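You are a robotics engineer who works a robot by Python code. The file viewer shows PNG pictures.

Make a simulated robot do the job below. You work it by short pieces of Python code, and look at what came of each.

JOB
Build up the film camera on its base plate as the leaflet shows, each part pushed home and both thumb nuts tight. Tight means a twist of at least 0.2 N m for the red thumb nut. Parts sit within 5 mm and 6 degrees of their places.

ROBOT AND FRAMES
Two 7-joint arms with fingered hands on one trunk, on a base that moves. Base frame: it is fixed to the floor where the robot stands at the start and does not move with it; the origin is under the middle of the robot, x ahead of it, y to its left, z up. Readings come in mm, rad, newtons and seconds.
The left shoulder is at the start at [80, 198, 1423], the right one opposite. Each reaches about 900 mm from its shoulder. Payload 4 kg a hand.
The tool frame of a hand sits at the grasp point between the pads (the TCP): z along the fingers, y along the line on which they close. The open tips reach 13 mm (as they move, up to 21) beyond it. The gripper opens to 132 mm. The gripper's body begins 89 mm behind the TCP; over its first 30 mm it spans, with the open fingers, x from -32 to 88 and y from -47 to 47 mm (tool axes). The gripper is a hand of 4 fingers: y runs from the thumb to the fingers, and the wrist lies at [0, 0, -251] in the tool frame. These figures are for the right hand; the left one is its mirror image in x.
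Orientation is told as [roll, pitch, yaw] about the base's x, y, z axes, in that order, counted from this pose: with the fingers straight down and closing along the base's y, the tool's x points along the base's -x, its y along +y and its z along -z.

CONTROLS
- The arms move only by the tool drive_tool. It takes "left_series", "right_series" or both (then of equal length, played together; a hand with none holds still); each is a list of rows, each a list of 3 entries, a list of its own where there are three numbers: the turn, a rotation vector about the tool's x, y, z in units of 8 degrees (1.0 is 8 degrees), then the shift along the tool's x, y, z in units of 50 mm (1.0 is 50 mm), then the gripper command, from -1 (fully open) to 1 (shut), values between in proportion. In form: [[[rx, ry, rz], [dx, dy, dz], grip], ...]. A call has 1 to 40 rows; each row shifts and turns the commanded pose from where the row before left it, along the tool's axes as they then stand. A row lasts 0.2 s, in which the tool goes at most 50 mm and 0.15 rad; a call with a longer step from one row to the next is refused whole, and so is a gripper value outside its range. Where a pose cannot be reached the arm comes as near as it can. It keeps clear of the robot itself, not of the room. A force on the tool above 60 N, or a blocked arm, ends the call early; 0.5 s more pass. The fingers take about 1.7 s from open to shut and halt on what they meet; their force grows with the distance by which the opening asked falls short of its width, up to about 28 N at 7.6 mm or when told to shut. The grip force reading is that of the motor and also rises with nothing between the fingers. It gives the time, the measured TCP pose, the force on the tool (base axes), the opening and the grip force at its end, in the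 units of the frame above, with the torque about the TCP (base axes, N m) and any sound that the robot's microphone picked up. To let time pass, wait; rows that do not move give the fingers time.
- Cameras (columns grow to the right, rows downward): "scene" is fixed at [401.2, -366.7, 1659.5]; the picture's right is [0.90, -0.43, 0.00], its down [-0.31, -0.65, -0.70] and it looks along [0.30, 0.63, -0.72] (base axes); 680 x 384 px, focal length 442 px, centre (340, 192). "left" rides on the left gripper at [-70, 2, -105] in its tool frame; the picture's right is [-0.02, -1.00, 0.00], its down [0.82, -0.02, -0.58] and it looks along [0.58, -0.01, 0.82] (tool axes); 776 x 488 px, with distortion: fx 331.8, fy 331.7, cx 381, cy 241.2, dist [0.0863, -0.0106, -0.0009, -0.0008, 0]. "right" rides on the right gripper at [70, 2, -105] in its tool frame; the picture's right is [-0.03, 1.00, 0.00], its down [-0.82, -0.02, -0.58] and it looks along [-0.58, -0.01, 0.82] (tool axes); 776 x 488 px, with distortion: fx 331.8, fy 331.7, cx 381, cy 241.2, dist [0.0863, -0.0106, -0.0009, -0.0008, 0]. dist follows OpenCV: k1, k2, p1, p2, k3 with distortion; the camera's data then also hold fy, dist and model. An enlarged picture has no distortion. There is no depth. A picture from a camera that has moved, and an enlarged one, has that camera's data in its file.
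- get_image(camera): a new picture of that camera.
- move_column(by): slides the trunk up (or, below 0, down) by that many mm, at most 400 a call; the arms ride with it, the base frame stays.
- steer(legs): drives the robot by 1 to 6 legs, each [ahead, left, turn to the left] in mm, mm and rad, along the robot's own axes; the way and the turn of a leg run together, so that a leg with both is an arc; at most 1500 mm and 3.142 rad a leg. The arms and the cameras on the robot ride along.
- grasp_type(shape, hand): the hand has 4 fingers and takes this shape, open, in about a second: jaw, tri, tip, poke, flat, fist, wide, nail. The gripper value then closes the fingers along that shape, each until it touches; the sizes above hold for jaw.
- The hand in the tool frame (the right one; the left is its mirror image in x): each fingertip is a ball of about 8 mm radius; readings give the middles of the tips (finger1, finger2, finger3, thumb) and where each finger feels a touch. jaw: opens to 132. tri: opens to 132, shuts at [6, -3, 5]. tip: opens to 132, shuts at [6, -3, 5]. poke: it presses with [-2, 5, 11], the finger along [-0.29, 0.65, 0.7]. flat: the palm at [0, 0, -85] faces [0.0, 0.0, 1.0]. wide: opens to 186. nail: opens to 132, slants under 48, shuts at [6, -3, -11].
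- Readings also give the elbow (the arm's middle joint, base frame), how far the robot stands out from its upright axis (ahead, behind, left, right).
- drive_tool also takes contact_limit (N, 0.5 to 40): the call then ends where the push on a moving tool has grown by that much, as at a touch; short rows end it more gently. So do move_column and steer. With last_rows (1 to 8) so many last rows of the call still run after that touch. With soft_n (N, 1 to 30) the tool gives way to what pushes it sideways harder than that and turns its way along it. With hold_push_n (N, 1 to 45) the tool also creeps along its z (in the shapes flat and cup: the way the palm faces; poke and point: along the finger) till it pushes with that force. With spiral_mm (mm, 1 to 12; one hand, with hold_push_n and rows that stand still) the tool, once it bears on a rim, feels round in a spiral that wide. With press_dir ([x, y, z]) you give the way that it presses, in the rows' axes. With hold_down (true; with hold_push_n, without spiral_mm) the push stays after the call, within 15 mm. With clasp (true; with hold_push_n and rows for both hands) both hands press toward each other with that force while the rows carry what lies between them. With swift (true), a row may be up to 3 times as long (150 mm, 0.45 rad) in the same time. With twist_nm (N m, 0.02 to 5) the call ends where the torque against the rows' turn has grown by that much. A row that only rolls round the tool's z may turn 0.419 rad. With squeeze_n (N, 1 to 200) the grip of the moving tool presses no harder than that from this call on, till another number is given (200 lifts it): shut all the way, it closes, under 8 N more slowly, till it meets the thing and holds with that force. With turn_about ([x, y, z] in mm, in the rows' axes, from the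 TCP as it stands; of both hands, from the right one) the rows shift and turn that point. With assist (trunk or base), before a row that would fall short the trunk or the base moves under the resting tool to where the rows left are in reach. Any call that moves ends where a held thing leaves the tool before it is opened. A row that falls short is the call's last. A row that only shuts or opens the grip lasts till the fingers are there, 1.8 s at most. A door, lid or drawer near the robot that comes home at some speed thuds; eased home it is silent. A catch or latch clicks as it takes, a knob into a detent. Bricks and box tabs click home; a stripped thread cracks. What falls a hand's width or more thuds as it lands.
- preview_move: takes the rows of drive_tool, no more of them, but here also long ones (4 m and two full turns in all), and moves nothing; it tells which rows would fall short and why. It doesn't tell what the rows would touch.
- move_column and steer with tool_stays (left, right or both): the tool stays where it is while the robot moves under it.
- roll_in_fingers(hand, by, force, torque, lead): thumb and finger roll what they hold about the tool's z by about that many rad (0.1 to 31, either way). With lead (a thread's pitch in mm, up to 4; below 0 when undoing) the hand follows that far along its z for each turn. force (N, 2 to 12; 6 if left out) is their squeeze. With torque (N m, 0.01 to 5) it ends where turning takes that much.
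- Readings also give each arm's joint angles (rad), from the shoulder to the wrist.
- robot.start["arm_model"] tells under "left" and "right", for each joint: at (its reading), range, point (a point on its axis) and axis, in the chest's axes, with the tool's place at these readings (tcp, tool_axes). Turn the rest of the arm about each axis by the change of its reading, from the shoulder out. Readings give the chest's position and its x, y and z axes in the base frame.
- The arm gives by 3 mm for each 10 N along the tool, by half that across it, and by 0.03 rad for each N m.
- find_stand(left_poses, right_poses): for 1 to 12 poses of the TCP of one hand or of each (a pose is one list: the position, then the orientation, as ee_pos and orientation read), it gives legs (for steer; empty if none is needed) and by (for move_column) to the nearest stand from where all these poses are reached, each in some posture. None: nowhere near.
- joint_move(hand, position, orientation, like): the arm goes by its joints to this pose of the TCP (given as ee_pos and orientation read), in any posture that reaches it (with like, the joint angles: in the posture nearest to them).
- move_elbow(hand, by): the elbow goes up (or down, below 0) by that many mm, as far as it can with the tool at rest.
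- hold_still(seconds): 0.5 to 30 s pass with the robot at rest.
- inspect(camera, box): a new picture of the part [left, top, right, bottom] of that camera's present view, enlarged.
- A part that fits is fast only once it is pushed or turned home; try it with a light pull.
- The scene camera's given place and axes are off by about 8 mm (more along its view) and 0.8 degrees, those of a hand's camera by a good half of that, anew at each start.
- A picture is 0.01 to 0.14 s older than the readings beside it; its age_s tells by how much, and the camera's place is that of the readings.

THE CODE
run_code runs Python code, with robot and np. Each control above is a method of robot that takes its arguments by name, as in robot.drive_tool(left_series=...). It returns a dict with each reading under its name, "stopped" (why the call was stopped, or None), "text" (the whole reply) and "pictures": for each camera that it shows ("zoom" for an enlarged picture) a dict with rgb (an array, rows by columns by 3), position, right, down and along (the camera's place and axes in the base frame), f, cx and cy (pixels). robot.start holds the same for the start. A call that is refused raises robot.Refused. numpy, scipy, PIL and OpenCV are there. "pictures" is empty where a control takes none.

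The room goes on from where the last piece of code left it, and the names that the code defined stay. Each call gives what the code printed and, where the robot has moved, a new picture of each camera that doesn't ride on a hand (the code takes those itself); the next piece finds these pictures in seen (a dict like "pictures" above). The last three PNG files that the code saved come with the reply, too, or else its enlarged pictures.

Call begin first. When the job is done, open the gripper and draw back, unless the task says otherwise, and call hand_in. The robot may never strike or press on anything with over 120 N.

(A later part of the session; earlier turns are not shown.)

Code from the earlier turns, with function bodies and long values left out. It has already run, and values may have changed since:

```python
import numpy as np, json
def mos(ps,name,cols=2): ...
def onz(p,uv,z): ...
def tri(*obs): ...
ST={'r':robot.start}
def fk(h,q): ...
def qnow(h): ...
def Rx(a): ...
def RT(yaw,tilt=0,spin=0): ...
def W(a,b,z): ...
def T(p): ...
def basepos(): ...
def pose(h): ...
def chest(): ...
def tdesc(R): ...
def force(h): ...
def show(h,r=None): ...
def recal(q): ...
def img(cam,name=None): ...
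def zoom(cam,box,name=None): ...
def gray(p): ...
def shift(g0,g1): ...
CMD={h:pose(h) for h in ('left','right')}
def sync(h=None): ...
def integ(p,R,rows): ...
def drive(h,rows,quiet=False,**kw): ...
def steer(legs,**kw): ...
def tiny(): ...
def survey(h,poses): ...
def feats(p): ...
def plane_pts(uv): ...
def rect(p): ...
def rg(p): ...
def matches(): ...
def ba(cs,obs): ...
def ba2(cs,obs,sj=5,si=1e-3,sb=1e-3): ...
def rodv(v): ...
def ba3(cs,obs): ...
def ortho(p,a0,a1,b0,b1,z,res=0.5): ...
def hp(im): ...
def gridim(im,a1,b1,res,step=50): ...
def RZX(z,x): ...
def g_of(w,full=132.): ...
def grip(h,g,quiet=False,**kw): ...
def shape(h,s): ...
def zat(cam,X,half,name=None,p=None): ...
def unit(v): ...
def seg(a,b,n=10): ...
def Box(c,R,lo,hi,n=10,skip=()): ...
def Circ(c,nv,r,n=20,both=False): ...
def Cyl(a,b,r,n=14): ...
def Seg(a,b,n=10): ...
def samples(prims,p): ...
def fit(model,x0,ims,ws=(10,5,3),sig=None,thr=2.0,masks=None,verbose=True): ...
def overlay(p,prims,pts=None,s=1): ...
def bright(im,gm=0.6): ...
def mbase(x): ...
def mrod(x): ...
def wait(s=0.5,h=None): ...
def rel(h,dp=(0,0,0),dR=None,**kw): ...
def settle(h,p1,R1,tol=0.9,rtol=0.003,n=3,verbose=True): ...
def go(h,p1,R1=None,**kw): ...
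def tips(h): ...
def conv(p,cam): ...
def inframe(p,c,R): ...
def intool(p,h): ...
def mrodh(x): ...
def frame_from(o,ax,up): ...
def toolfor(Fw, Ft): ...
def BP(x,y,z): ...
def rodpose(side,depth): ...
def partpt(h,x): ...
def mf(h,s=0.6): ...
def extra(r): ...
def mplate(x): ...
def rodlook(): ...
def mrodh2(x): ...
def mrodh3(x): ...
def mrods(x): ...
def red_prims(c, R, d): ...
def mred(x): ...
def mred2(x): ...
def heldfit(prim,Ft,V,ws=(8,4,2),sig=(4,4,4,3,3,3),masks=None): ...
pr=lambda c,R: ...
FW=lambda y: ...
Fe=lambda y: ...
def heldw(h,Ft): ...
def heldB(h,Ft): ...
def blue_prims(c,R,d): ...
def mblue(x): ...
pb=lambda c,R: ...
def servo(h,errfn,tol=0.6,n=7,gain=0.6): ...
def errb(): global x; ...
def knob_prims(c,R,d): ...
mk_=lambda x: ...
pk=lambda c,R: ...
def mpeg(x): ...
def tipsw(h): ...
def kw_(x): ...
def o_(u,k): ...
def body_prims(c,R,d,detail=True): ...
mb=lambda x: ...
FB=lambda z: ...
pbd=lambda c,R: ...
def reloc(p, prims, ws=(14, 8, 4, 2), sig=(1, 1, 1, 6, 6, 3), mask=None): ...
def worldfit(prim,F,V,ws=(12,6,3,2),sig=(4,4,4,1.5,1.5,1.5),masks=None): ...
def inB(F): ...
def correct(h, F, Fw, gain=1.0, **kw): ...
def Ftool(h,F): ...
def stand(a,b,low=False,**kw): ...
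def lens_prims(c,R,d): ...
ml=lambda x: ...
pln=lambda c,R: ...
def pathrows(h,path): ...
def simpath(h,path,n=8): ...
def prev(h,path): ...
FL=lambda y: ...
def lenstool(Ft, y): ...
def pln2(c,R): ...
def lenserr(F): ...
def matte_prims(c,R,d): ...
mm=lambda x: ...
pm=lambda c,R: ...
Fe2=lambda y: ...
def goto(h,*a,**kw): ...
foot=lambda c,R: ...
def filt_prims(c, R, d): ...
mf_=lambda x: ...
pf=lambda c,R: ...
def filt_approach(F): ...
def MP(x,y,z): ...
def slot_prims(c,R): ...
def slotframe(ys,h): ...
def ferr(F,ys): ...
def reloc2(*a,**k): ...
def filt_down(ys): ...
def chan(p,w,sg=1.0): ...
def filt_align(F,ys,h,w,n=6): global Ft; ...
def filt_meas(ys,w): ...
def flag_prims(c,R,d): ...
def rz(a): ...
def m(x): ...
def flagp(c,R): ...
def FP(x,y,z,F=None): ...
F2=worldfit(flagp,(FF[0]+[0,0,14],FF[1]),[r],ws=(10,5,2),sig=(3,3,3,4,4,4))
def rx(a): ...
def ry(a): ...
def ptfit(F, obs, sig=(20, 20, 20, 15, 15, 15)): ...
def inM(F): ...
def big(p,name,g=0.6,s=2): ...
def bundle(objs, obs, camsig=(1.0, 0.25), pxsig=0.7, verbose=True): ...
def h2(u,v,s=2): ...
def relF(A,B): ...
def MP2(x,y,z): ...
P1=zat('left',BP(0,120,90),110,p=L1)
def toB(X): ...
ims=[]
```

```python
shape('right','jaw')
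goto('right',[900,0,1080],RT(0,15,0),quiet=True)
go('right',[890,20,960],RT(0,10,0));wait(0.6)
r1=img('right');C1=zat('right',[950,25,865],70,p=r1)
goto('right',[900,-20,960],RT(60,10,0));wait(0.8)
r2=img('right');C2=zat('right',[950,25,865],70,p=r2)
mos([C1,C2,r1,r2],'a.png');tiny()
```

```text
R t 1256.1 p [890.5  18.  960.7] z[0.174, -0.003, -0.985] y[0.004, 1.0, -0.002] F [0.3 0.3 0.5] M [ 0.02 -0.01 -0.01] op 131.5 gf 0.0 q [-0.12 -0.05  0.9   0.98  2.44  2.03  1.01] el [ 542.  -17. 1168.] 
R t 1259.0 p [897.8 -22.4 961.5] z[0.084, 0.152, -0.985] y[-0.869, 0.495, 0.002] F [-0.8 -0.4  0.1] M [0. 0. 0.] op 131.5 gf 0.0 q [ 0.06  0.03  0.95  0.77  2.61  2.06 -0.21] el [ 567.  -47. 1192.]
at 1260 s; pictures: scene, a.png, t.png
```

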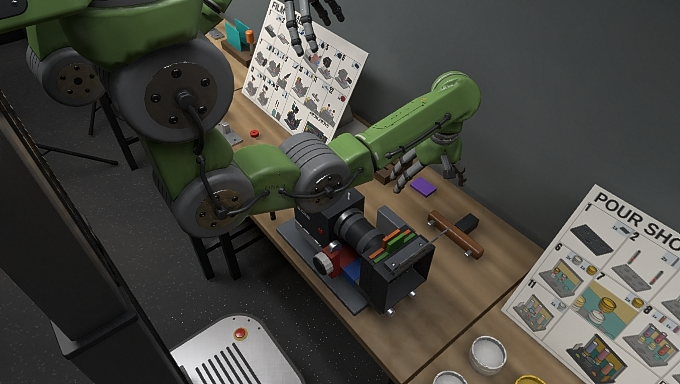

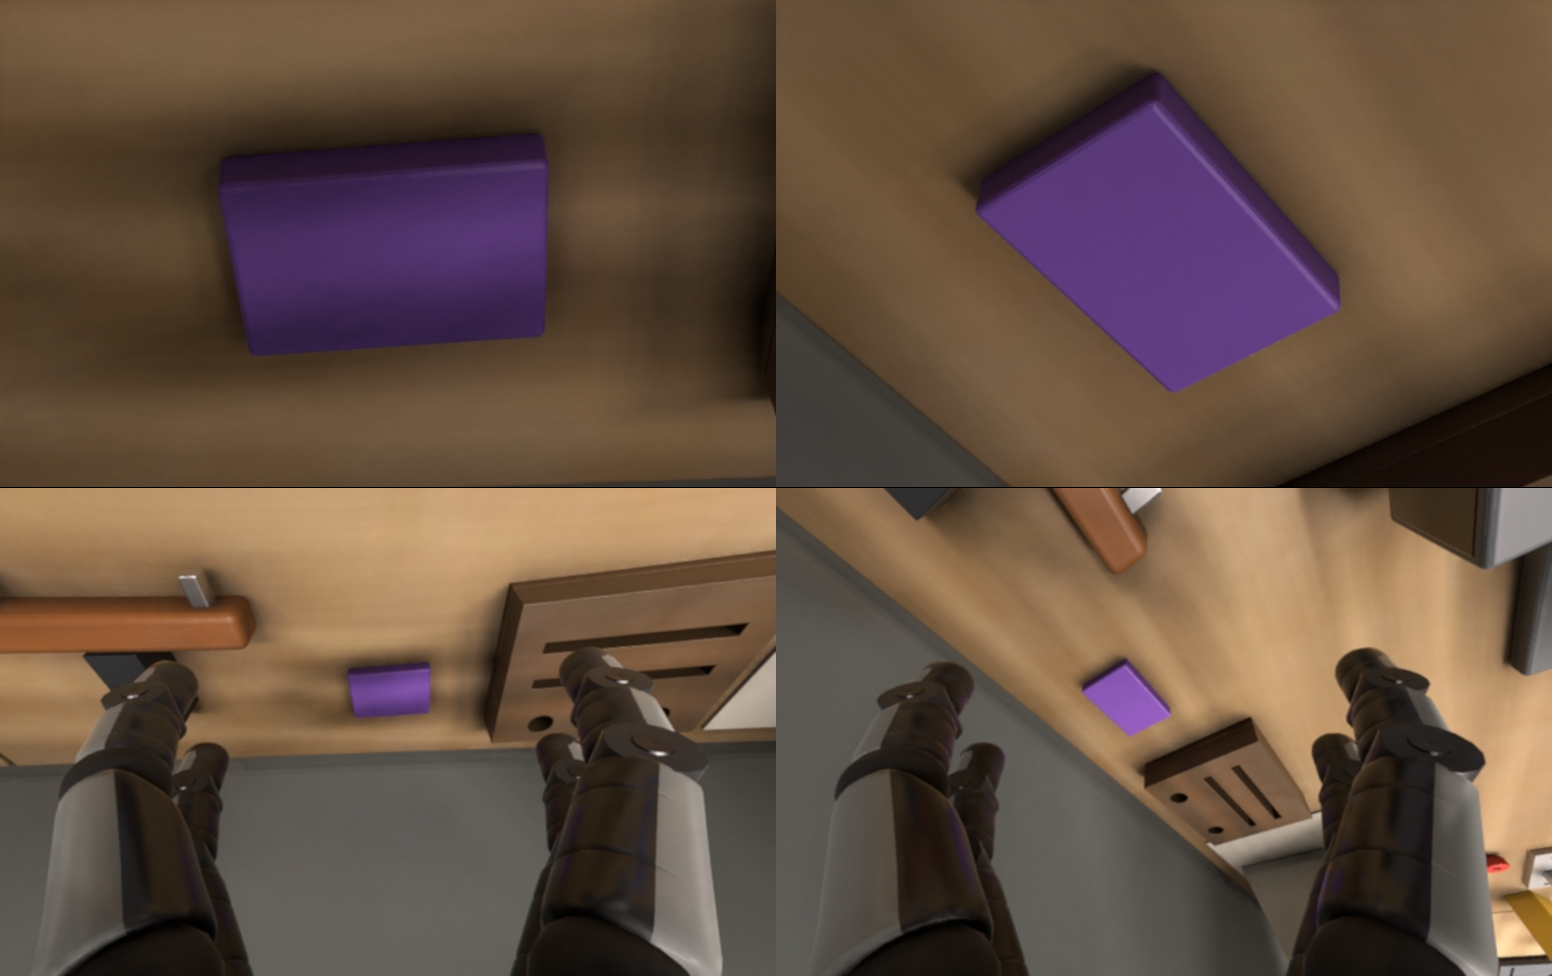

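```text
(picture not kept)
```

```python
c0=tri((C1,(222,188)),(C2,(381,103)));c1=tri((C1,(546,163)),(C2,(563,309)));c2=tri((C1,(250,354)),(C2,(202,211)));c3=tri((C1,(544,335)),(C2,(398,391)));print(c0,c1,c2,c3)
cc=(c0[0]+c1[0]+c2[0]+c3[0])/4
def m(x): return [Box(np.array(x[:3]),rz(x[3]),[-x[4]/2,-x[5]/2,-x[6]],[x[4]/2,x[5]/2,0],12)]
x=fit(m,[cc[0],cc[1],cc[2],1,39,58,9],[C1,C2],ws=(8,4,2),sig=[3,3,3,3,3,3,2])
mos([overlay(C1,m(x)),overlay(C2,m(x))],'a.png')
print(onz(r1,(300,272),860),onz(r1,(450,262),860),onz(r1,(512,97),860),onz(r1,(490,253),885))
```

```text
(array([931.38,  -2.72, 871.95]), [0.79, 0.79]) (array([928.83,  50.82, 872.04]), [0.55, 0.55]) (array([969.1 ,  -1.33, 872.32]), [0.54, 0.54]) (array([966.84,  53.  , 871.79]), [0.8, 0.8])
fit [948.99  24.78 871.59   2.87  38.62  54.57   9.37] sd [0.05 0.04 0.08 0.07 0.07 0.05 0.11] n 177 inl 129
[1031.07  -56.85  860.  ] [1023.61   76.58  860.  ] [883.45  94.96 860.  ] [986.    97.71 885.  ]
at 1260 s; pictures: a.png
```

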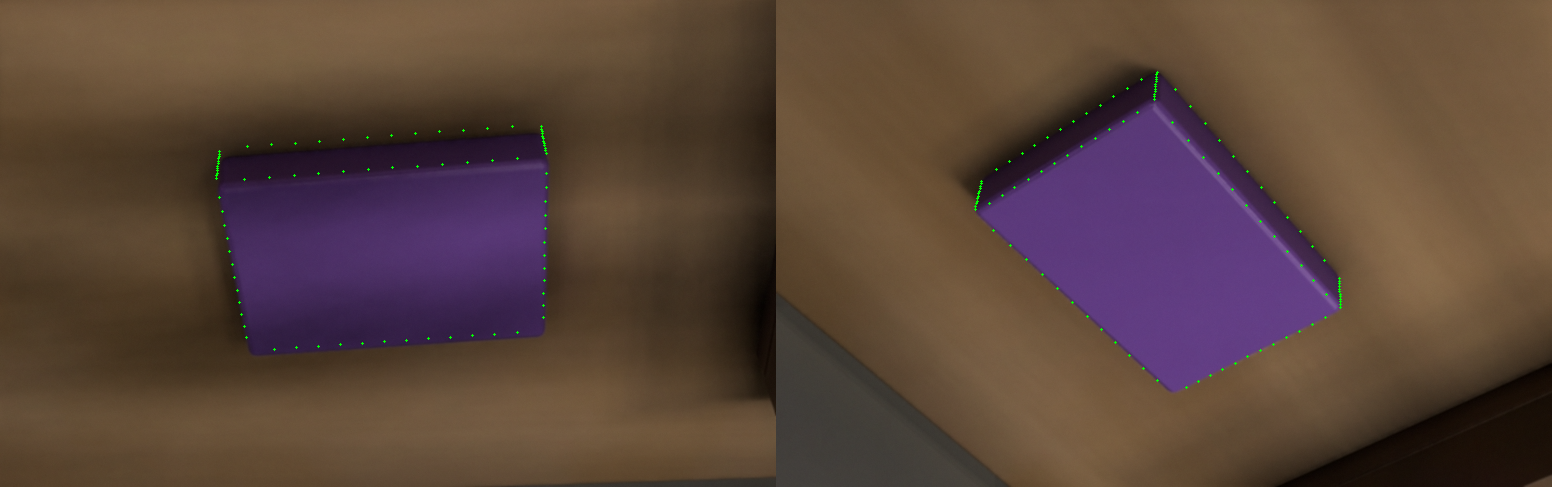

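```python
FC=(np.array([x[0],x[1],x[2]-4.8]),rz(x[3]))
def cardp(c,R): return [Box(np.array(c),R,[-19.5,-27.4,-4.8],[19.5,27.4,4.8],12)]
grip('right',g_of(12),quiet=True)
Rg=RT(0,18,0);tip=Rg@np.array([18,0,5.])
goto('right',[925,10,950],Rg,quiet=True)
go('right',np.array([947,25,871.6+8+10])-tip,Rg,step=15)
r=rel('right',[0,0,-14],step=1.5,contact_limit=3);print(tipsw('right'))
R=CMD['right'][1]
r=rel('right',[-112,12,0],step=6,hold_push_n=3,press_dir=list(map(float,R.T@np.array([0,0,-1.]))),check=False);print(r['text'].split('\n')[0][:300])
rel('right',[0,0,30],step=10);wait(.5)
r1=img('right');mos([overlay(r1,cardp(FC[0]+[-112,12,0],FC[1]))],'a.png',1);tiny()
```

```text
R t 1268.1 p [961.3  24.2 900.5] z[0.312, 0.0, -0.95] y[-0.001, 1.0, 0.0] F [0.2 0.1 0.5] M [-0.03 -0.02  0.01] op 12.4 gf 0.2 q [-0.12  0.2   0.57  0.85  2.65  1.55  1.24] el [ 578.  -14. 1162.] 
R t 1270.6 p [963.   23.4 891.2] z[0.311, 0.0, -0.95] y[-0.001, 1.0, 0.0] F [-0.5 -0.2  1.9] M [0.01 0.03 0.01] op 12.5 gf 0.0 q [-0.12  0.21  0.55  0.84  2.66  1.52  1.25] el [ 578.  -14. 1162.] STOP stopped in row 10 (right hand): the force on the tool changed by as much as was asked; the commanded pose now lies on the row's line, as far along as the tool got
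[[947.28  37.6  880.06]
 [981.34  37.22 892.04]
 [982.12   9.33 892.29]
 [947.17   9.6  880.44]]
R t 1274.9 p [852.5  34.2 879.9] z[0.315, -0.001, -0.949] y[-0.003, 1.0, -0.002] F [1.2 0.  3.5] M [-0.01  0.03  0.  ] op 10.4 gf 0.1 q [-0.18 -0.24  0.7   1.21  2.6   1.62  1.27] el [ 467.  -21. 1126.] 
t: 1274.9
R t 1275.9 p [850.2  34.7 909.1] z[0.313, 0.001, -0.95] y[-0.002, 1.0, 0.0] F [0.4 0.  0.1] M [ 0.02 -0.   -0.01] op 11.7 gf 0.2 q [-0.18 -0.27  0.77  1.25  2.56  1.72  1.23] el [ 468.  -23. 1129.]
at 1276 s; pictures: scene, a.png, t.png
```

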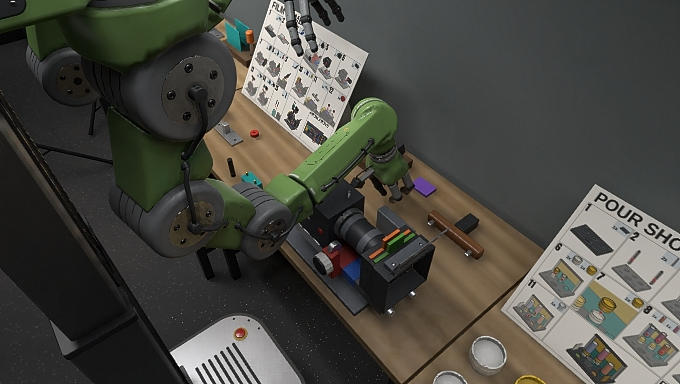

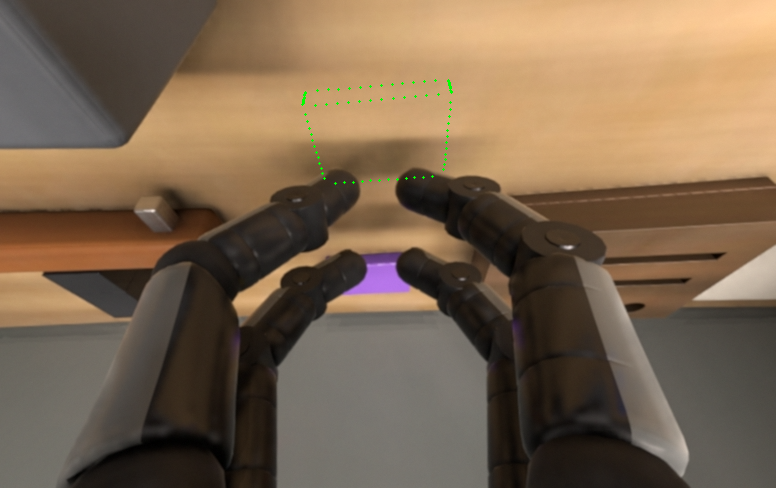

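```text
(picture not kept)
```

```python
OBS={'body':([608,-35,860],[703,130,1062]),'matte':([598,-218,860],[716,-105,1118]),'lens':([625,-110,860],[686,-30,1030])}
def clear(h='right',q=None):
    q=qnow(h) if q is None else q;c,Rc=chest();J=[Rc@j+c for j in fk(h,q)[2]];o={}
    for n,(lo,hi) in OBS.items():
        d=1e9
        for (i,j,r) in ((1,3,68),(3,3,72),(3,5,50),(5,5,55)):
            for s in np.linspace(0,1,12):
                P=J[i]+s*(J[j]-J[i]);d=min(d,np.linalg.norm(np.maximum(0,np.maximum(np.array(lo)-P,P-np.array(hi))))-r)
        o[n]=int(d)
    return o
print(clear(),[ (chest()[1]@j+chest()[0]).round(0) for j in fk('right',qnow('right'))[2]])
Rg=RT(2.9,4,0);tip=Rg@np.array([18,0,5.])
goto('right',[900,30,950],Rg,g=g_of(70),quiet=True)
go('right',np.array([949,25,900])-tip,Rg,step=15);wait(.5);print(clear())
r1=img('right');C1=zat('right',FC[0],70,p=r1)
FC=worldfit(cardp,FC,[C1],ws=(20,10,4,2),sig=(5,5,.2,.1,.1,4))
mos([overlay(C1,cardp(*FC)),r1],'a.png');tiny()
```

```text
{'body': 26, 'matte': 55, 'lens': 64} [array([ 403.,  -37., 1522.]), array([ 403.,  -37., 1422.]), array([ 359.,  -45., 1260.]), array([ 469.,  -24., 1130.]), array([ 570.,   -5., 1112.]), array([ 771.,   33., 1149.]), array([ 793.,   33., 1082.])]
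R t 1281.4 p [966.2  25.7 908.3] z[0.074, 0.005, -0.997] y[-0.053, 0.999, 0.001] F [-0.3  0.1  0.1] M [0.01 0.02 0.  ] op 69.1 gf 0.1 q [-0.1   0.53  0.42  0.59  2.6   1.76  1.08] el [ 642.   -5. 1207.] 
{'body': 72, 'matte': 59, 'lens': 106}
fit [ 1.29  1.89 -0.62  0.   -0.01  0.12] sd [0.05 0.04 0.13 0.1  0.1  0.13] n 84 inl 50
at 1282 s; pictures: scene, a.png, t.png
```

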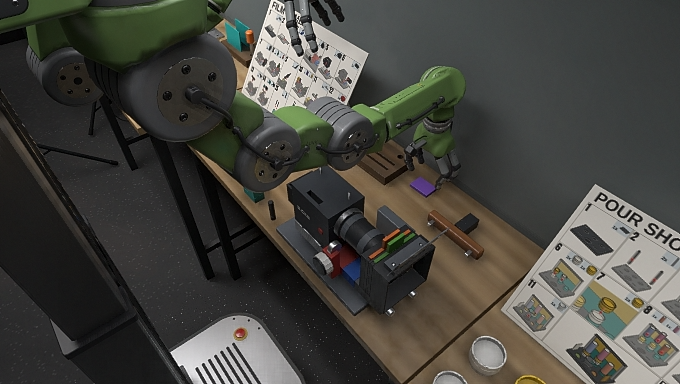

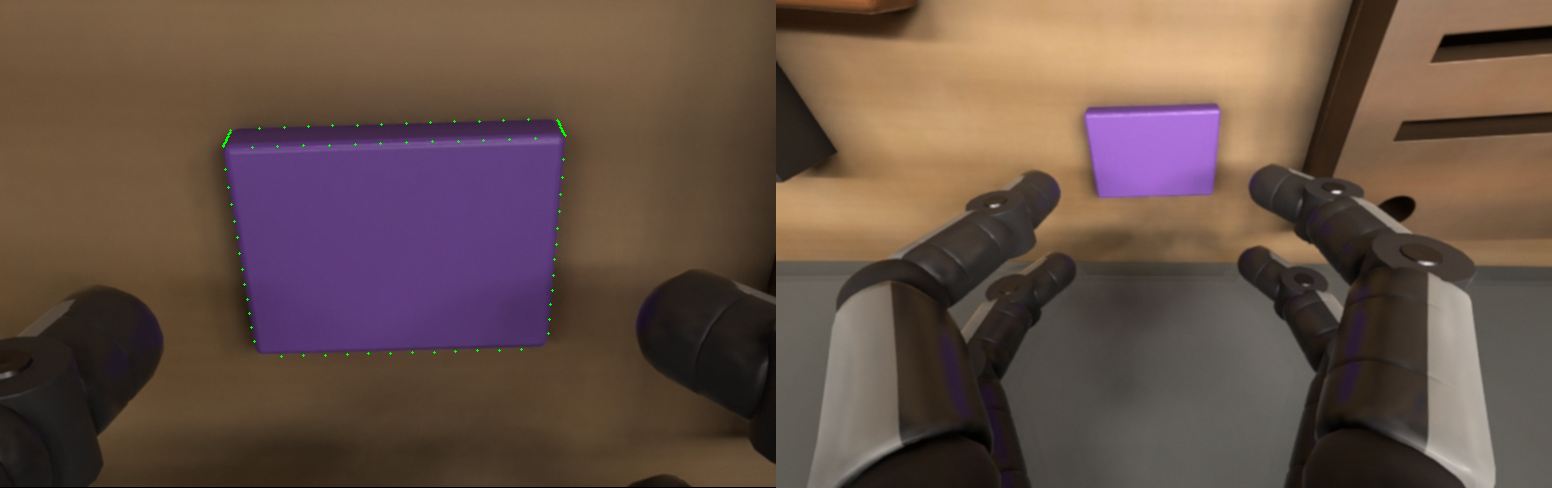

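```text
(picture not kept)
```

```python
tp=tipsw('right');e=FC[0]-(tp[0]+tp[3])/2
r=rel('right',[e[0]-2,e[1],-20],step=5,contact_limit=3)
r=rel('right',[0,0,-16],step=1.5,contact_limit=2.5);print(tipsw('right'),mf('right'))
r=grip('right',g_of(42),squeeze_n=6);wait(.5);print(tipsw('right'),mf('right'))
r=rel('right',[-25,2,0.5],step=5);wait(.5)
r1=img('right');mos([overlay(r1,cardp(FC[0]+[-25,2,0],FC[1]),tipsw('right'))],'a.png',1);tiny();print(tipsw('right'),mf('right'))
```

```text
R t 1283.3 p [965.2  27.6 887.7] z[0.073, 0.005, -0.997] y[-0.054, 0.999, 0.001] F [-0.4 -0.8 -0.7] M [0.02 0.03 0.  ] op 69.1 gf 0.0 q [-0.11  0.56  0.35  0.56  2.63  1.68  1.12] el [ 645.   -9. 1204.] 
R t 1286.1 p [965.8  27.7 876.4] z[0.072, 0.007, -0.997] y[-0.054, 0.999, 0.003] F [-0.5 -0.1  1.6] M [0.03 0.03 0.02] op 69.1 gf 0.0 q [-0.11  0.6   0.29  0.54  2.66  1.62  1.14] el [ 651.   -2. 1208.] STOP stopped in row 11 (right hand): the force on the tool changed by as much as was asked; the commanded pose now lies on the row's line, as far along as the tool got
[[946.32  69.61 870.08]
 [982.34  71.65 871.68]
 [985.91 -14.29 872.24]
 [949.79 -15.43 870.04]] [ 0.16 -0.33  1.66]
R t 1287.8 p [965.8  28.  876.3] z[0.072, 0.007, -0.997] y[-0.054, 0.999, 0.003] F [-0.6  0.8  1.6] M [ 0.04  0.04 -0.01] op 44.5 gf 6.4 q [-0.11  0.6   0.29  0.54  2.66  1.62  1.14] el [ 651.   -2. 1208.] 
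[[945.99  63.2  870.91]
 [983.3   49.78 874.4 ]
 [985.1    9.01 874.25]
 [948.84  -5.75 870.14]] [-0.12  0.55  1.96]
R t 1290.5 p [940.2  29.5 876.4] z[0.073, 0.005, -0.997] y[-0.054, 0.999, 0.001] F [ 0.4  0.  -0.2] M [ 0.06  0.03 -0.01] op 44.0 gf 6.0 q [-0.12  0.42  0.42  0.66  2.61  1.72  1.11] el [ 620.   -8. 1182.] 
[[920.81  63.36 869.41]
 [958.12  51.54 874.58]
 [959.91  10.78 874.51]
 [923.65  -3.98 870.39]] [-0.1  -0.1  -0.23]
at 1292 s; pictures: scene, a.png, t.png
```

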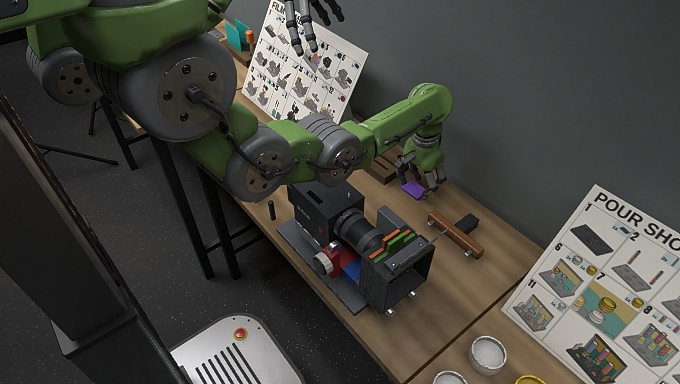

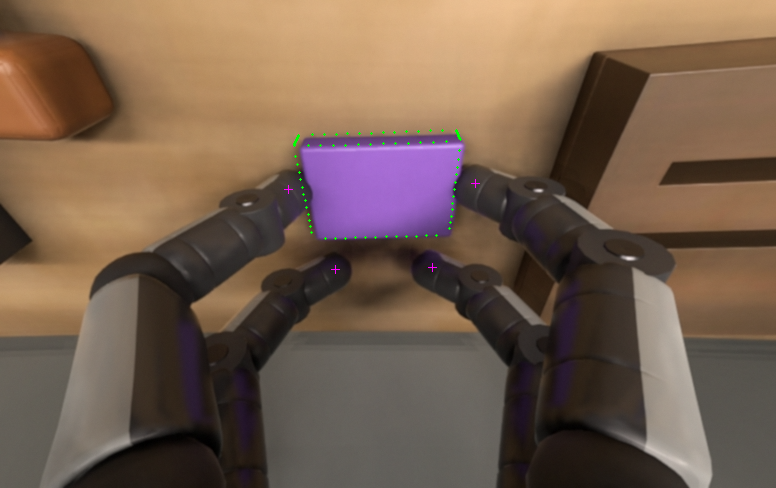

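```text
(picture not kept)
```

```python
r=rel('right',[-45,5,0.3],step=7);print(clear(),mf('right'))
r=rel('right',[-40,5,0],step=7);print(clear(),mf('right'))
grip('right',g_of(70),quiet=True)
rel('right',[0,0,70],step=15);wait(.5)
r1=img('right');FC=worldfit(cardp,(FC[0]+[-110,12,0],FC[1]),[r1],ws=(10,4,2),sig=(5,5,.2,.1,.1,4));print(FC)
mos([overlay(r1,cardp(*FC))],'a.png',1);tiny();print(clear())
```

```text
R t 1293.6 p [893.6  34.8 877.8] z[0.073, 0.005, -0.997] y[-0.054, 0.999, 0.001] F [-0.1  0.   0.1] M [-0.01 -0.02  0.03] op 44.0 gf 6.4 q [-0.14  0.17  0.57  0.85  2.55  1.84  1.08] el [ 570.  -13. 1158.] 
{'body': 30, 'matte': 34, 'lens': 67} [ 0.41 -0.18 -0.34]
R t 1296.0 p [854.   38.8 877.4] z[0.072, 0.002, -0.997] y[-0.053, 0.999, -0.002] F [ 0.3 -0.4  0.2] M [-0.02 -0.01  0.01] op 44.0 gf 5.7 q [-0.16 -0.    0.66  0.99  2.52  1.91  1.07] el [ 531.  -13. 1146.] 
{'body': 21, 'matte': 44, 'lens': 62} [ 0.15 -0.02 -0.15]
R t 1299.6 p [854.8  39.5 949.6] z[0.074, 0.006, -0.997] y[-0.056, 0.998, 0.002] F [-0.1  0.   1.6] M [0.   0.   0.02] op 70.2 gf 0.0 q [-0.16 -0.06  0.84  1.04  2.38  2.17  0.92] el [ 534.  -10. 1159.] 
fit [-1.73  2.58 -0.    0.   -0.01 -0.4 ] sd [0.1  0.09 0.18 0.1  0.1  0.34] n 84 inl 83
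(array([838.56,  41.25, 866.17]), array([[ 1.  , -0.05, -0.  ],
       [ 0.05,  1.  , -0.  ],
       [ 0.  ,  0.  ,  1.  ]]))
{'body': 50, 'matte': 48, 'lens': 87}
at 1300 s; pictures: scene, a.png, t.png
```

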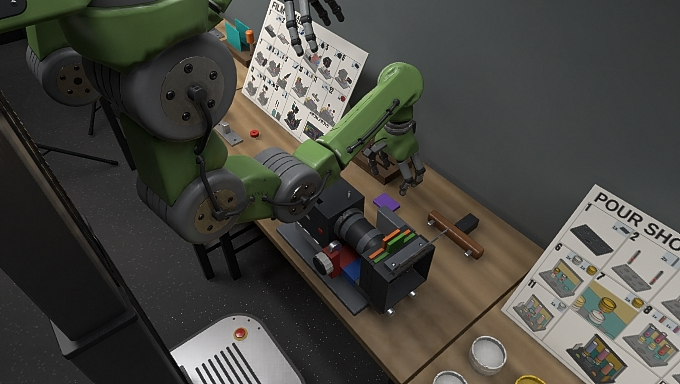

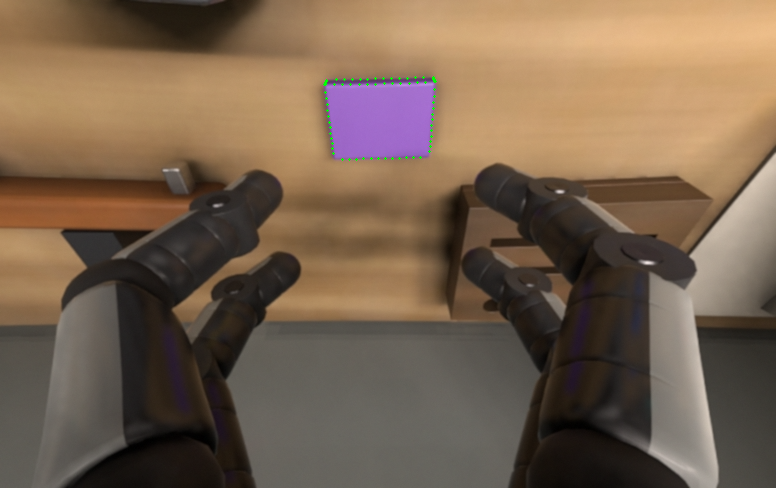

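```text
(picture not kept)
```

```python
goto('right',[865,30,1010],quiet=True)
goto('right',[870,10,1010],RT(92.6),g=g_of(54),quiet=True)
stand(295,190,low=True);wait(.5);show('right');print(clear())
r1=img('right');K1=zat('right',[900,100,880],110,p=r1)
go('right',[838,0,960],RT(92.6));wait(.5)
r2=img('right');K2=zat('right',[890,90,880],110,p=r2)
FC=worldfit(cardp,FC,[r2],ws=(10,4,2),sig=(5,5,.2,.1,.1,4));print(FC)
mos([K1,K2,overlay(r2,cardp(*FC))],'a.png');tiny();print(clear())
```

```text
base [292.68 187.85   0.04] None chest [ 293.54  191.85 1427.2 ]
R t 1306.1 p [ 841.5   32.7 1009.3] z[-0.001, -0.002, -1.0] y[-0.999, -0.039, 0.001] F [-0.1  0.1  0.8] M [ 0.04  0.01 -0.02] op 54.7 gf 0.0 q [-0.09 -0.04  1.2   0.66  2.31  2.28 -0.77] el [ 534.    7. 1226.] 
{'body': 103, 'matte': 91, 'lens': 142}
R t 1309.0 p [837.4   0.8 961. ] z[-0.004, -0.001, -1.0] y[-0.999, -0.048, 0.004] F [ 0.2 -0.   0. ] M [ 0.02 -0.03  0.01] op 54.7 gf 0.0 q [-0.02 -0.04  1.08  0.69  2.4   2.13 -0.76] el [ 531.   -8. 1204.] 
fit [ 1.34 -1.55 -0.03  0.01  0.    0.5 ] sd [0.13 0.16 0.19 0.1  0.1  0.36] n 84 inl 81
(array([839.89,  39.71, 866.14]), array([[ 1.  , -0.05, -0.  ],
       [ 0.05,  1.  , -0.  ],
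       [ 0.  ,  0.  ,  1.  ]]))
{'body': 88, 'matte': 75, 'lens': 126}
at 1310 s; pictures: scene, a.png, t.png
```

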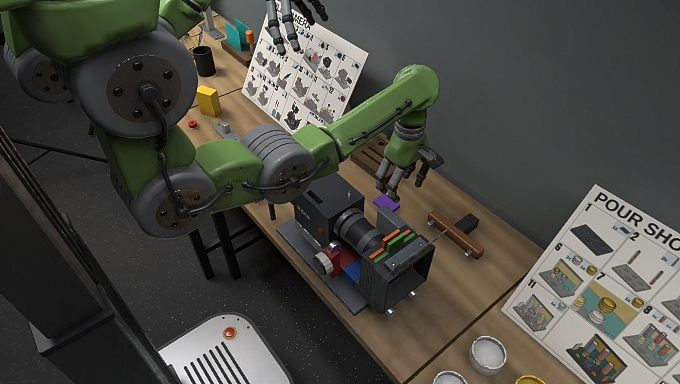

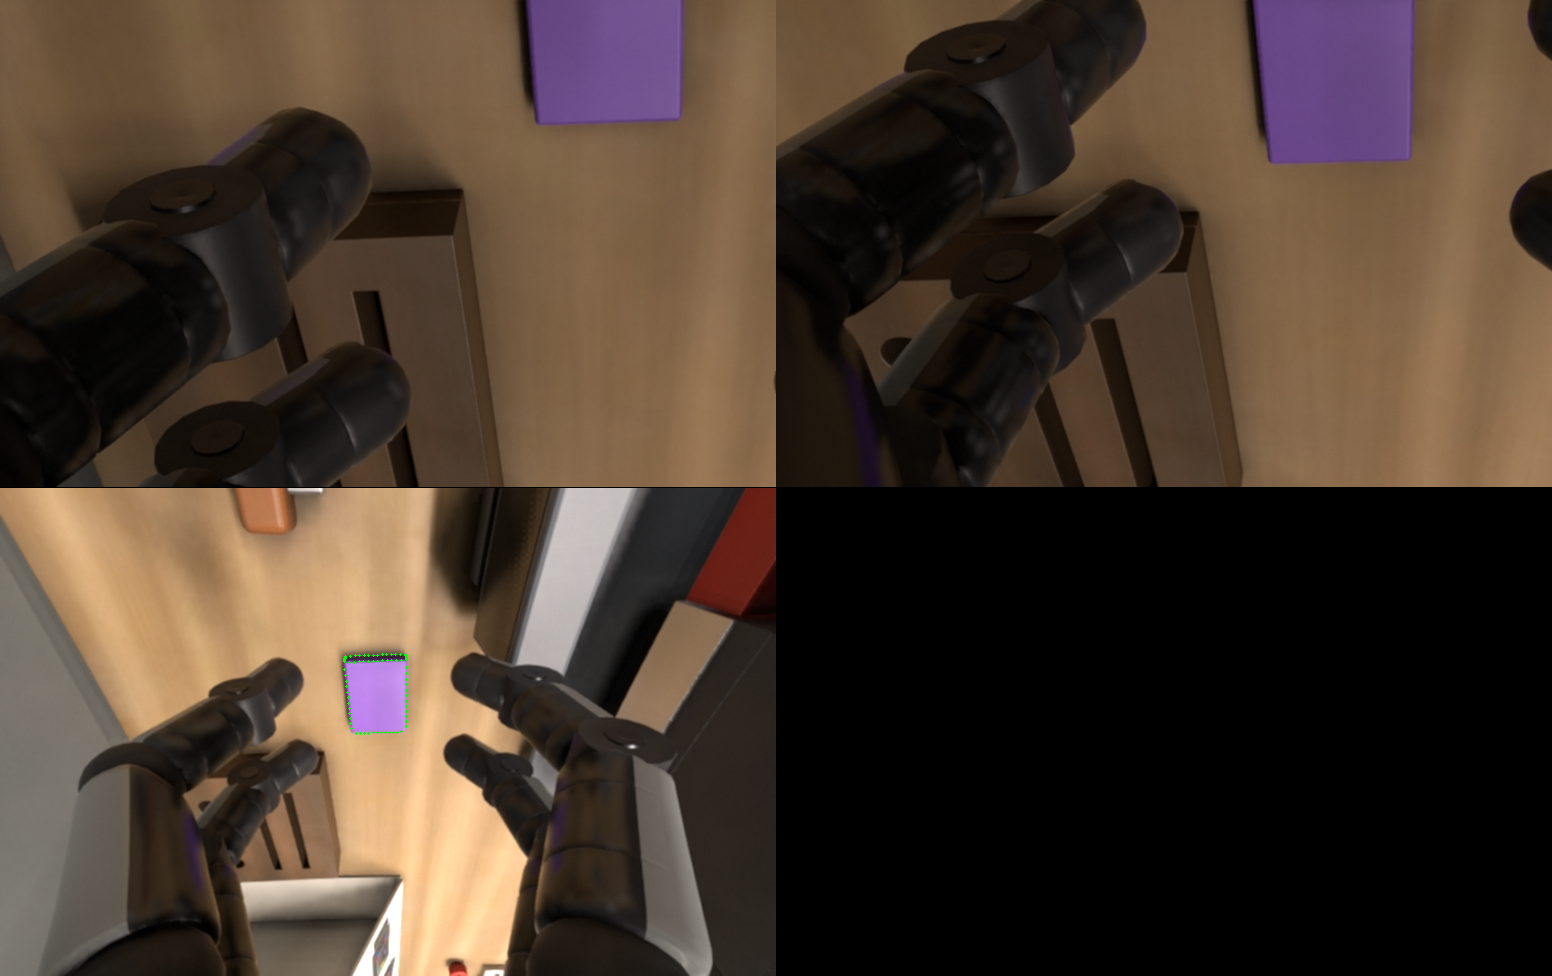

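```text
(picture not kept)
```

```python
print('rack',tri((K1,(454,236)),(K2,(410,272))),onz(K1,(463,190),861.5),onz(K2,(422,212),861.5))
print('mon',onz(r2,(474,150),861.5),onz(r2,(490,175),861.5))
for uv in [(583,332),(627,337)]: print(onz(P1,uv,861.5))
for uv in [(600,406),(646,415)]: print(onz(P1,uv,935))
s1=zat('scene',[780,-60,900],120);mos([s1,r2],'a.png')
```

```text
rack (array([879.51,  94.38, 886.11]), [1.5, 1.5]) [878.04  93.51 861.5 ] [880.79  92.59 861.5 ]
mon [779.56   0.85 861.5 ] [766.09  17.39 861.5 ]
[769.4  -16.64 861.5 ]
[791.83 -14.72 861.5 ]
[764.37  -9.34 935.  ]
[785.54  -9.67 935.  ]
at 1310 s; pictures: a.png
```

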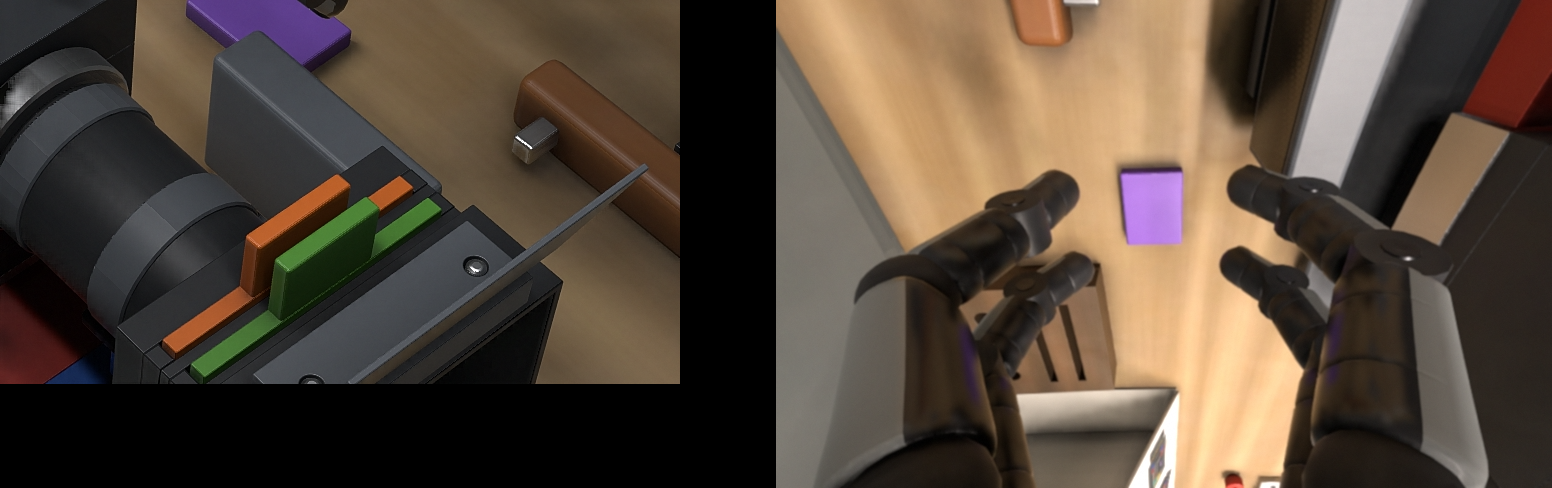

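```python
Rg=RT(93,-3,0);tip=Rg@np.array([-18,0,5.])
go('right',np.array([FC[0][0],FC[0][1]+3,950])-tip,Rg,step=15)
r=goto('right',np.array([FC[0][0],FC[0][1]+3,882])-tip,Rg,step=5,contact_limit=3);assert not r['stopped']
tp=tipsw('right');e=FC[0]+[0,3,0]-(tp[1]+tp[2])/2;print(e)
r=rel('right',[e[0]*.7,e[1]*.5,-3],step=2,contact_limit=3)
r=rel('right',[0,0,-14],step=1.5,contact_limit=3);print(tipsw('right'),mf('right'))
r=grip('right',g_of(26),squeeze_n=6);wait(.5);print(tipsw('right'),mf('right'))
r=rel('right',[0,2,9],step=3);wait(1.5)
r1=img('right');F2=worldfit(cardp,(FC[0]+[0,2,8],FC[1]),[r1],ws=(10,4,2),sig=(5,5,4,5,5,4))
mos([overlay(r1,cardp(*F2),tipsw('right'))],'a.png',1);tiny();print(tipsw('right'),mf('right'),(tipsw('right')-F2[0])@F2[1])
```

```text
R t 1312.1 p [841.3  26.9 955.6] z[0.003, -0.053, -0.999] y[-0.999, -0.048, 0.0] F [-0.7  0.8  0. ] M [-0.   -0.01 -0.03] op 54.7 gf 0.0 q [-0.1  -0.02  1.04  0.69  2.36  2.11 -0.68] el [ 532.   12. 1201.] 
R t 1315.5 p [843.8  23.2 884.6] z[0.003, -0.053, -0.999] y[-0.999, -0.048, 0.0] F [ 1.  -0.2 -0.2] M [-0.01  0.02 -0.04] op 54.7 gf 0.2 q [-0.09  0.07  0.82  0.66  2.49  1.88 -0.55] el [ 537.    5. 1182.] 
[ -3.64   1.88 -12.12]
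R t 1316.4 p [841.5  23.9 881.6] z[0.005, -0.053, -0.999] y[-0.999, -0.048, -0.002] F [ 0.7 -0.3  0.1] M [-0.01  0.04  0.  ] op 54.7 gf 0.0 q [-0.1   0.06  0.81  0.67  2.49  1.87 -0.54] el [ 536.    6. 1179.] 
R t 1318.3 p [841.3  24.7 875.3] z[0.003, -0.053, -0.999] y[-0.999, -0.048, 0.0] F [0.8 0.1 0.3] M [0.01 0.06 0.02] op 54.7 gf 0.1 q [-0.1   0.07  0.79  0.67  2.5   1.86 -0.53] el [ 535.    8. 1176.] STOP stopped in row 7 (right hand): the force on the tool changed by as much as was asked; the commanded pose now lies on the row's line, as far along as the tool got
[[806.55   5.75 871.21]
 [806.17  40.97 868.44]
 [875.83  43.56 869.48]
 [876.76   7.23 871.71]] [ 0.2  -0.16  0.25]
R t 1320.0 p [841.3  24.7 875.5] z[0.005, -0.053, -0.999] y[-0.999, -0.048, -0.002] F [-0.5  0.   1. ] M [ 0.01 -0.    0.02] op 30.3 gf 6.5 q [-0.1   0.07  0.8   0.67  2.5   1.85 -0.53] el [ 535.    8. 1176.] 
[[827.28   5.94 874.83]
 [816.19  41.12 869.51]
 [865.81  44.02 869.88]
 [860.48   6.76 873.43]] [ 0.04 -0.27  0.42]
R t 1322.1 p [840.1  26.2 880.1] z[0.005, -0.053, -0.999] y[-0.999, -0.048, -0.002] F [-0.1  0.3 -0.4] M [-0.03 -0.    0.01] op 29.9 gf 5.6 q [-0.1   0.06  0.81  0.68  2.49  1.87 -0.54] el [ 534.   13. 1176.] STOP stopped in row 3 (right hand): the held thing left the tool; the commanded pose is now the measured one
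Traceback (most recent call last):
  File "code172", line 8, in <module>
    r=rel('right',[0,2,9],step=3);wait(1.5)
  File "code30", line 3, in rel
    p,R=CMD[h];return goto(h,p+np.array(dp,float),R if dR is None else dR@R,**kw)
                      ~~~~^^^^^^^^^^^^^^^^^^^^^^^^^^^^^^^^^^^^^^^^^^^^^^^^^^^^^^^
  File "code106", line 4, in goto
    if r['stopped'] and 'contact_limit' not in kw and 'twist_nm' not in kw and not kw.get('check')==False: raise RuntimeError('stopped: '+r['stopped'][:80])
                                                                                                           ^^^^^^^^^^^^^^^^^^^^^^^^^^^^^^^^^^^^^^^^^^^^^^^^^
RuntimeError: stopped: stopped in row 3 (right hand): the held thing left the tool; the commanded pose
at 1322 s; pictures: scene
```

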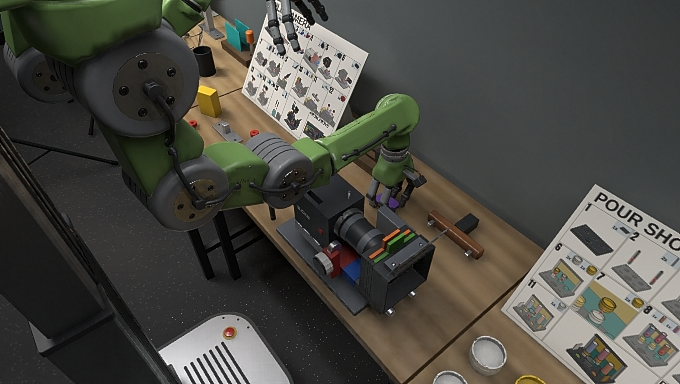

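```python
wait(.5);r1=img('right');z1=zat('right',FC[0],50,p=r1);F2=worldfit(cardp,(FC[0]+[0,1,2],FC[1]),[r1],ws=(10,4,2),sig=(5,5,4,5,5,4))
s1=zat('scene',FC[0],70)
mos([overlay(r1,cardp(*F2),tipsw('right')),z1,s1],'a.png');tiny();print(tipsw('right'),mf('right'),(tipsw('right')-F2[0])@F2[1]);print({k:v for k,v in ST['r'].items() if 'right' in k and ('touch' in k or 'feel' in k)})
```

```text
fit [-0.18 -0.54  0.88  0.05  1.05 -1.29] sd [0.12 0.28 0.45 0.52 1.1  0.39] n 76 inl 57
[[826.2    7.44 879.43]
 [815.11  42.62 874.11]
 [864.73  45.52 874.48]
 [858.52   7.73 878.46]] [-0.31  0.14 -0.16] [[-14.72 -32.26  10.21]
 [-24.6    3.24   4.65]
 [ 25.07   4.57   5.9 ]
 [ 17.61 -32.99   9.82]]
{'right_touch': [None, [-18.4, 18.8, 5.8], [-19.1, -20.7, 7.3], None]}
at 1323 s; pictures: scene, a.png, t.png
```

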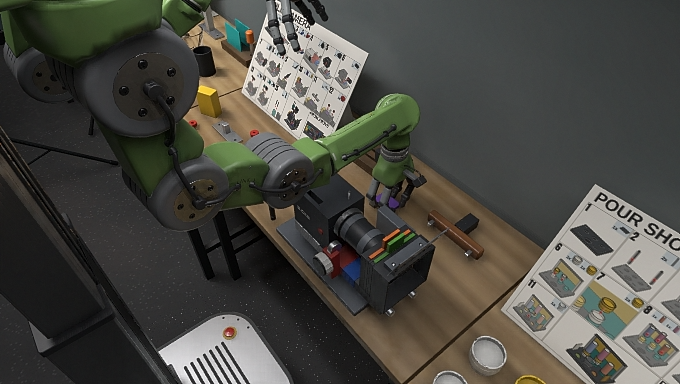

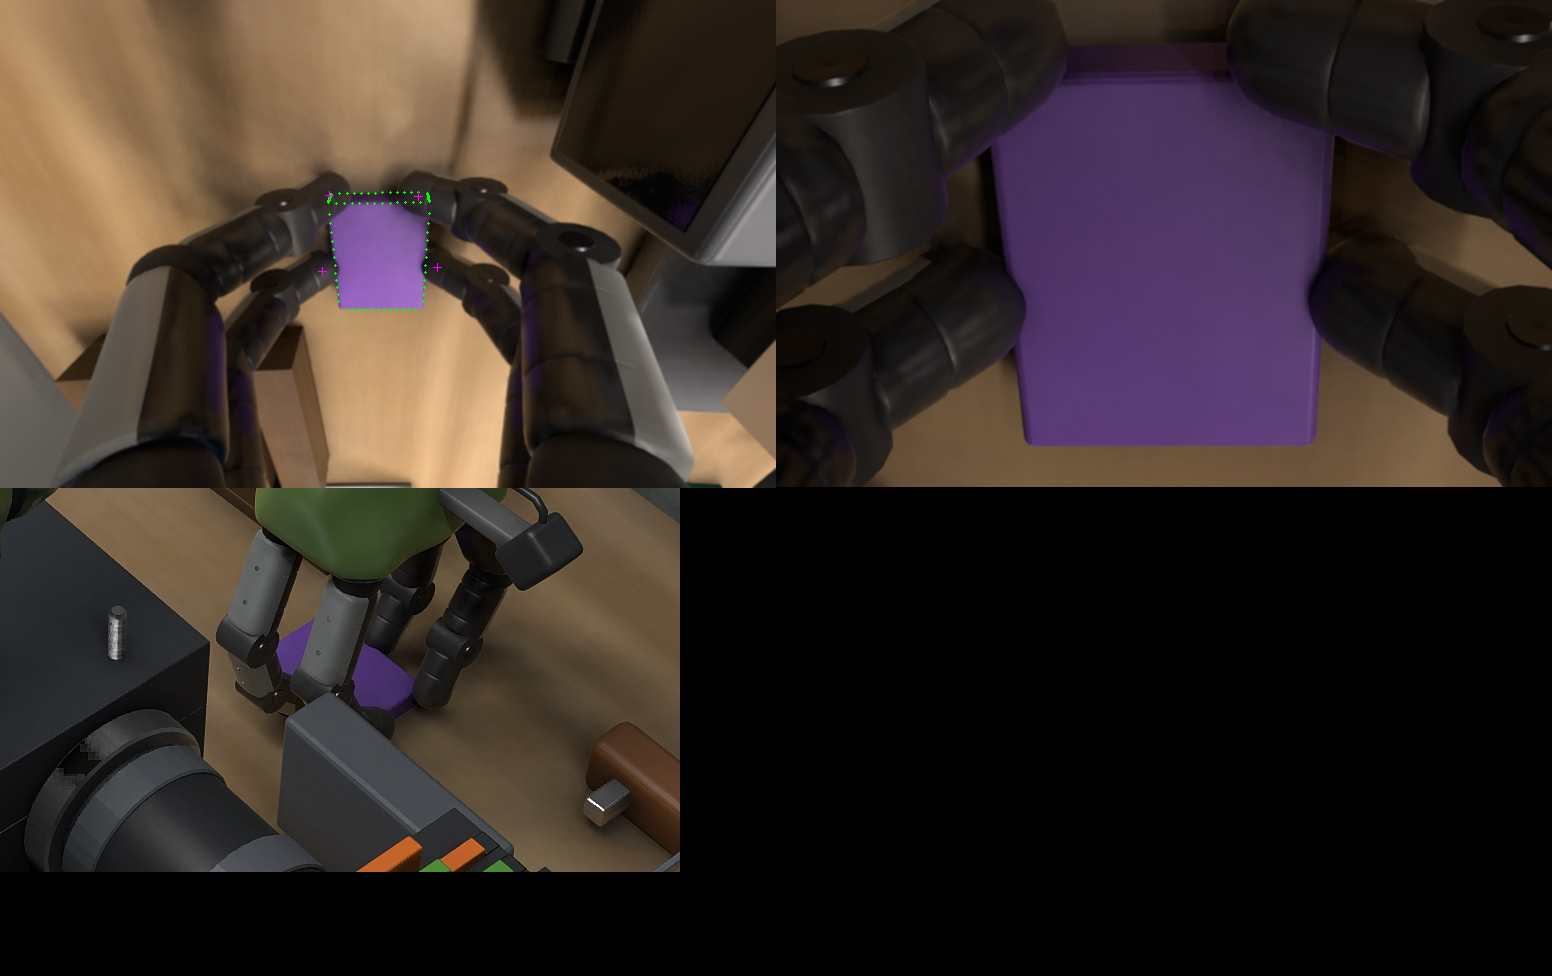

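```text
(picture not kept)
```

```python
z0=zat('right',FC[0],50);wait(2);z1=zat('right',FC[0],50)
for z in (z0,z1):
    F2=worldfit(cardp,F2,[chan(z,[0,-1,1])],ws=(8,4,2),sig=(5,5,4,5,5,4));print(F2[0],(tipsw('right')-F2[0])@F2[1][:,2])
mos([overlay(z0,cardp(*F2)),overlay(z1,cardp(*F2))],'a.png');tiny();print(ST['r']['right_touch'],ST['r']['right_fingertips'],mf('right',1.5))
```

```text
fit [ 0.08 -0.77  1.4  -1.68  0.03  0.26] sd [0.03 0.08 0.14 0.17 0.31 0.1 ] n 72 inl 48
[839.79  39.4  870.42] [7.86 3.33 4.69 7.49]
fit [-0.02  0.07 -0.05 -0.08  0.1   0.01] sd [0.03 0.08 0.13 0.14 0.29 0.09] n 70 inl 54
[839.77  39.46 870.37] [7.83 3.33 4.79 7.52]
[None, [-17.9, 18.7, 6.4], [-18.3, -20.8, 7.0], None] [[18.0, 14.8, 1.6], [-17.9, 24.2, 5.0], [-18.4, -25.5, 4.7], [19.2, -17.5, 2.7]] [ 0.09 -0.11 -0.4 ]
at 1327 s; pictures: scene, a.png, t.png
```

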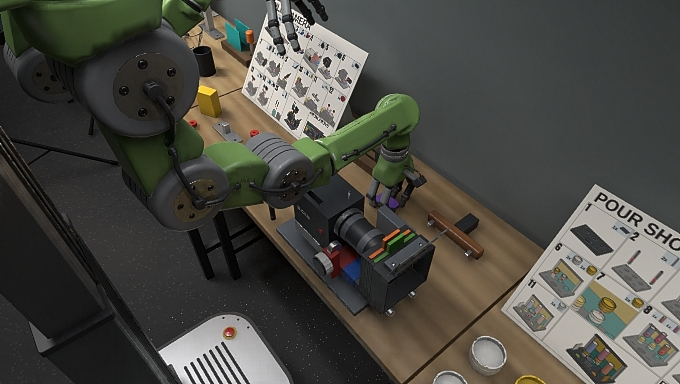

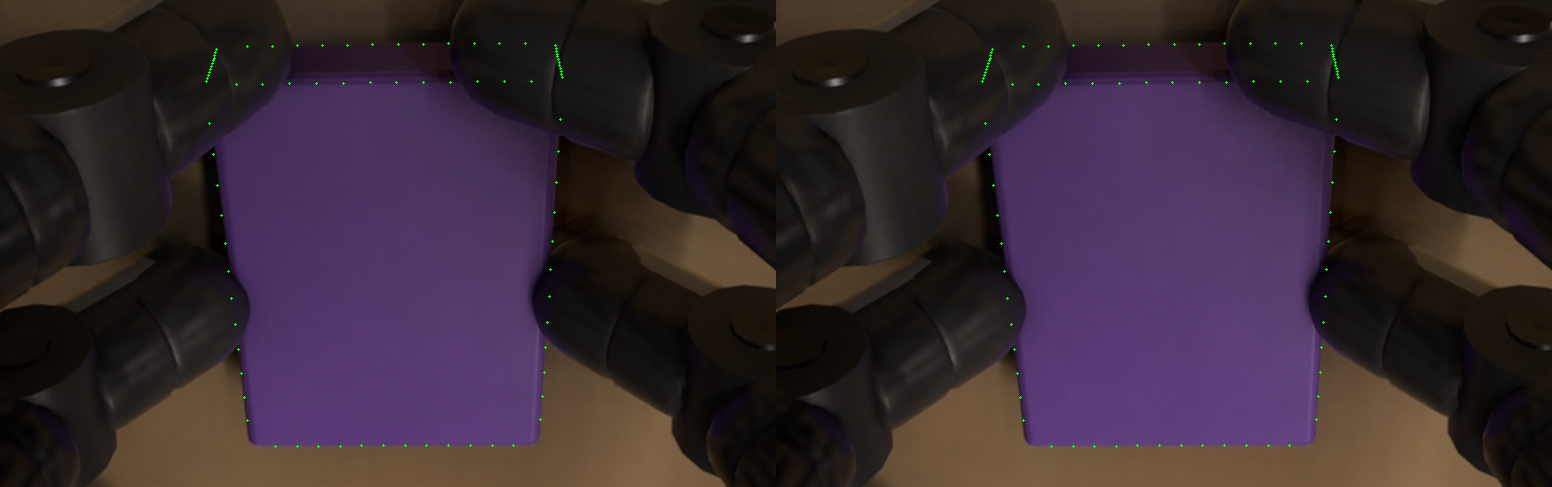

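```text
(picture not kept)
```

```python
Ft=Ftool('right',F2)
Fw=(np.array([903,103,886.3+4.8+6]),rz(1.5))
pt,Rt=toolfor(Fw,Ft);Rt=RT(91.5,-2,0);pt=Fw[0]-Rt@Ft[0]
p=pose('right')[0]
goto('right',[p[0],p[1]+8,pt[2]],step=4,quiet=True)
goto('right',pt,Rt,step=8);settle('right',pt,Rt,n=1)
r=rel('right',[0,0,-10],step=1.5,contact_limit=2);wait(.5)
r1=img('right');z1=zat('right',Fw[0],60,p=r1);F2=worldfit(cardp,heldw('right',Ft),[chan(z1,[0,-1,1])],ws=(8,4,2),sig=(5,5,4,5,5,4));print(F2[0],mf('right'))
mos([overlay(z1,cardp(*F2)),r1],'a.png');tiny()
```

```text
R t 1331.1 p [904.   89.  905.5] z[-0.004, -0.039, -0.999] y[-0.999, -0.032, 0.005] F [ 0.9  0.3 -0.2] M [-0.05  0.   -0.01] op 29.9 gf 6.5 q [-0.2   0.46  0.56  0.48  2.54  1.81 -0.4 ] el [ 607.   38. 1216.] 
R t 1331.8 p [903.1  90.1 906.2] z[0.003, -0.032, -0.999] y[-1.0, -0.023, -0.002] F [-0.5  0.7  0.7] M [-0.05 -0.03  0.01] op 29.9 gf 5.8 q [-0.2   0.45  0.56  0.49  2.54  1.81 -0.39] el [ 603.   42. 1218.] 
R t 1333.1 p [902.9  90.7 904.7] z[0.005, -0.032, -0.999] y[-1.0, -0.023, -0.004] F [-0.5 -1.1  0.2] M [ 0.03 -0.01  0.  ] op 29.9 gf 6.1 q [-0.2   0.45  0.56  0.49  2.54  1.81 -0.39] el [ 603.   42. 1218.] STOP stopped in row 4 (right hand): the force on the tool changed by as much as was asked; the commanded pose now lies on the row's line, as far along as the tool got
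fit [ 0.72 -0.32  0.15 -1.68 -1.84 -0.7 ] sd [0.04 0.12 0.18 0.18 0.36 0.12] n 72 inl 47
[903.48 103.93 895.4 ] [-0.15 -0.1   0.71]
at 1334 s; pictures: scene, a.png, t.png
```

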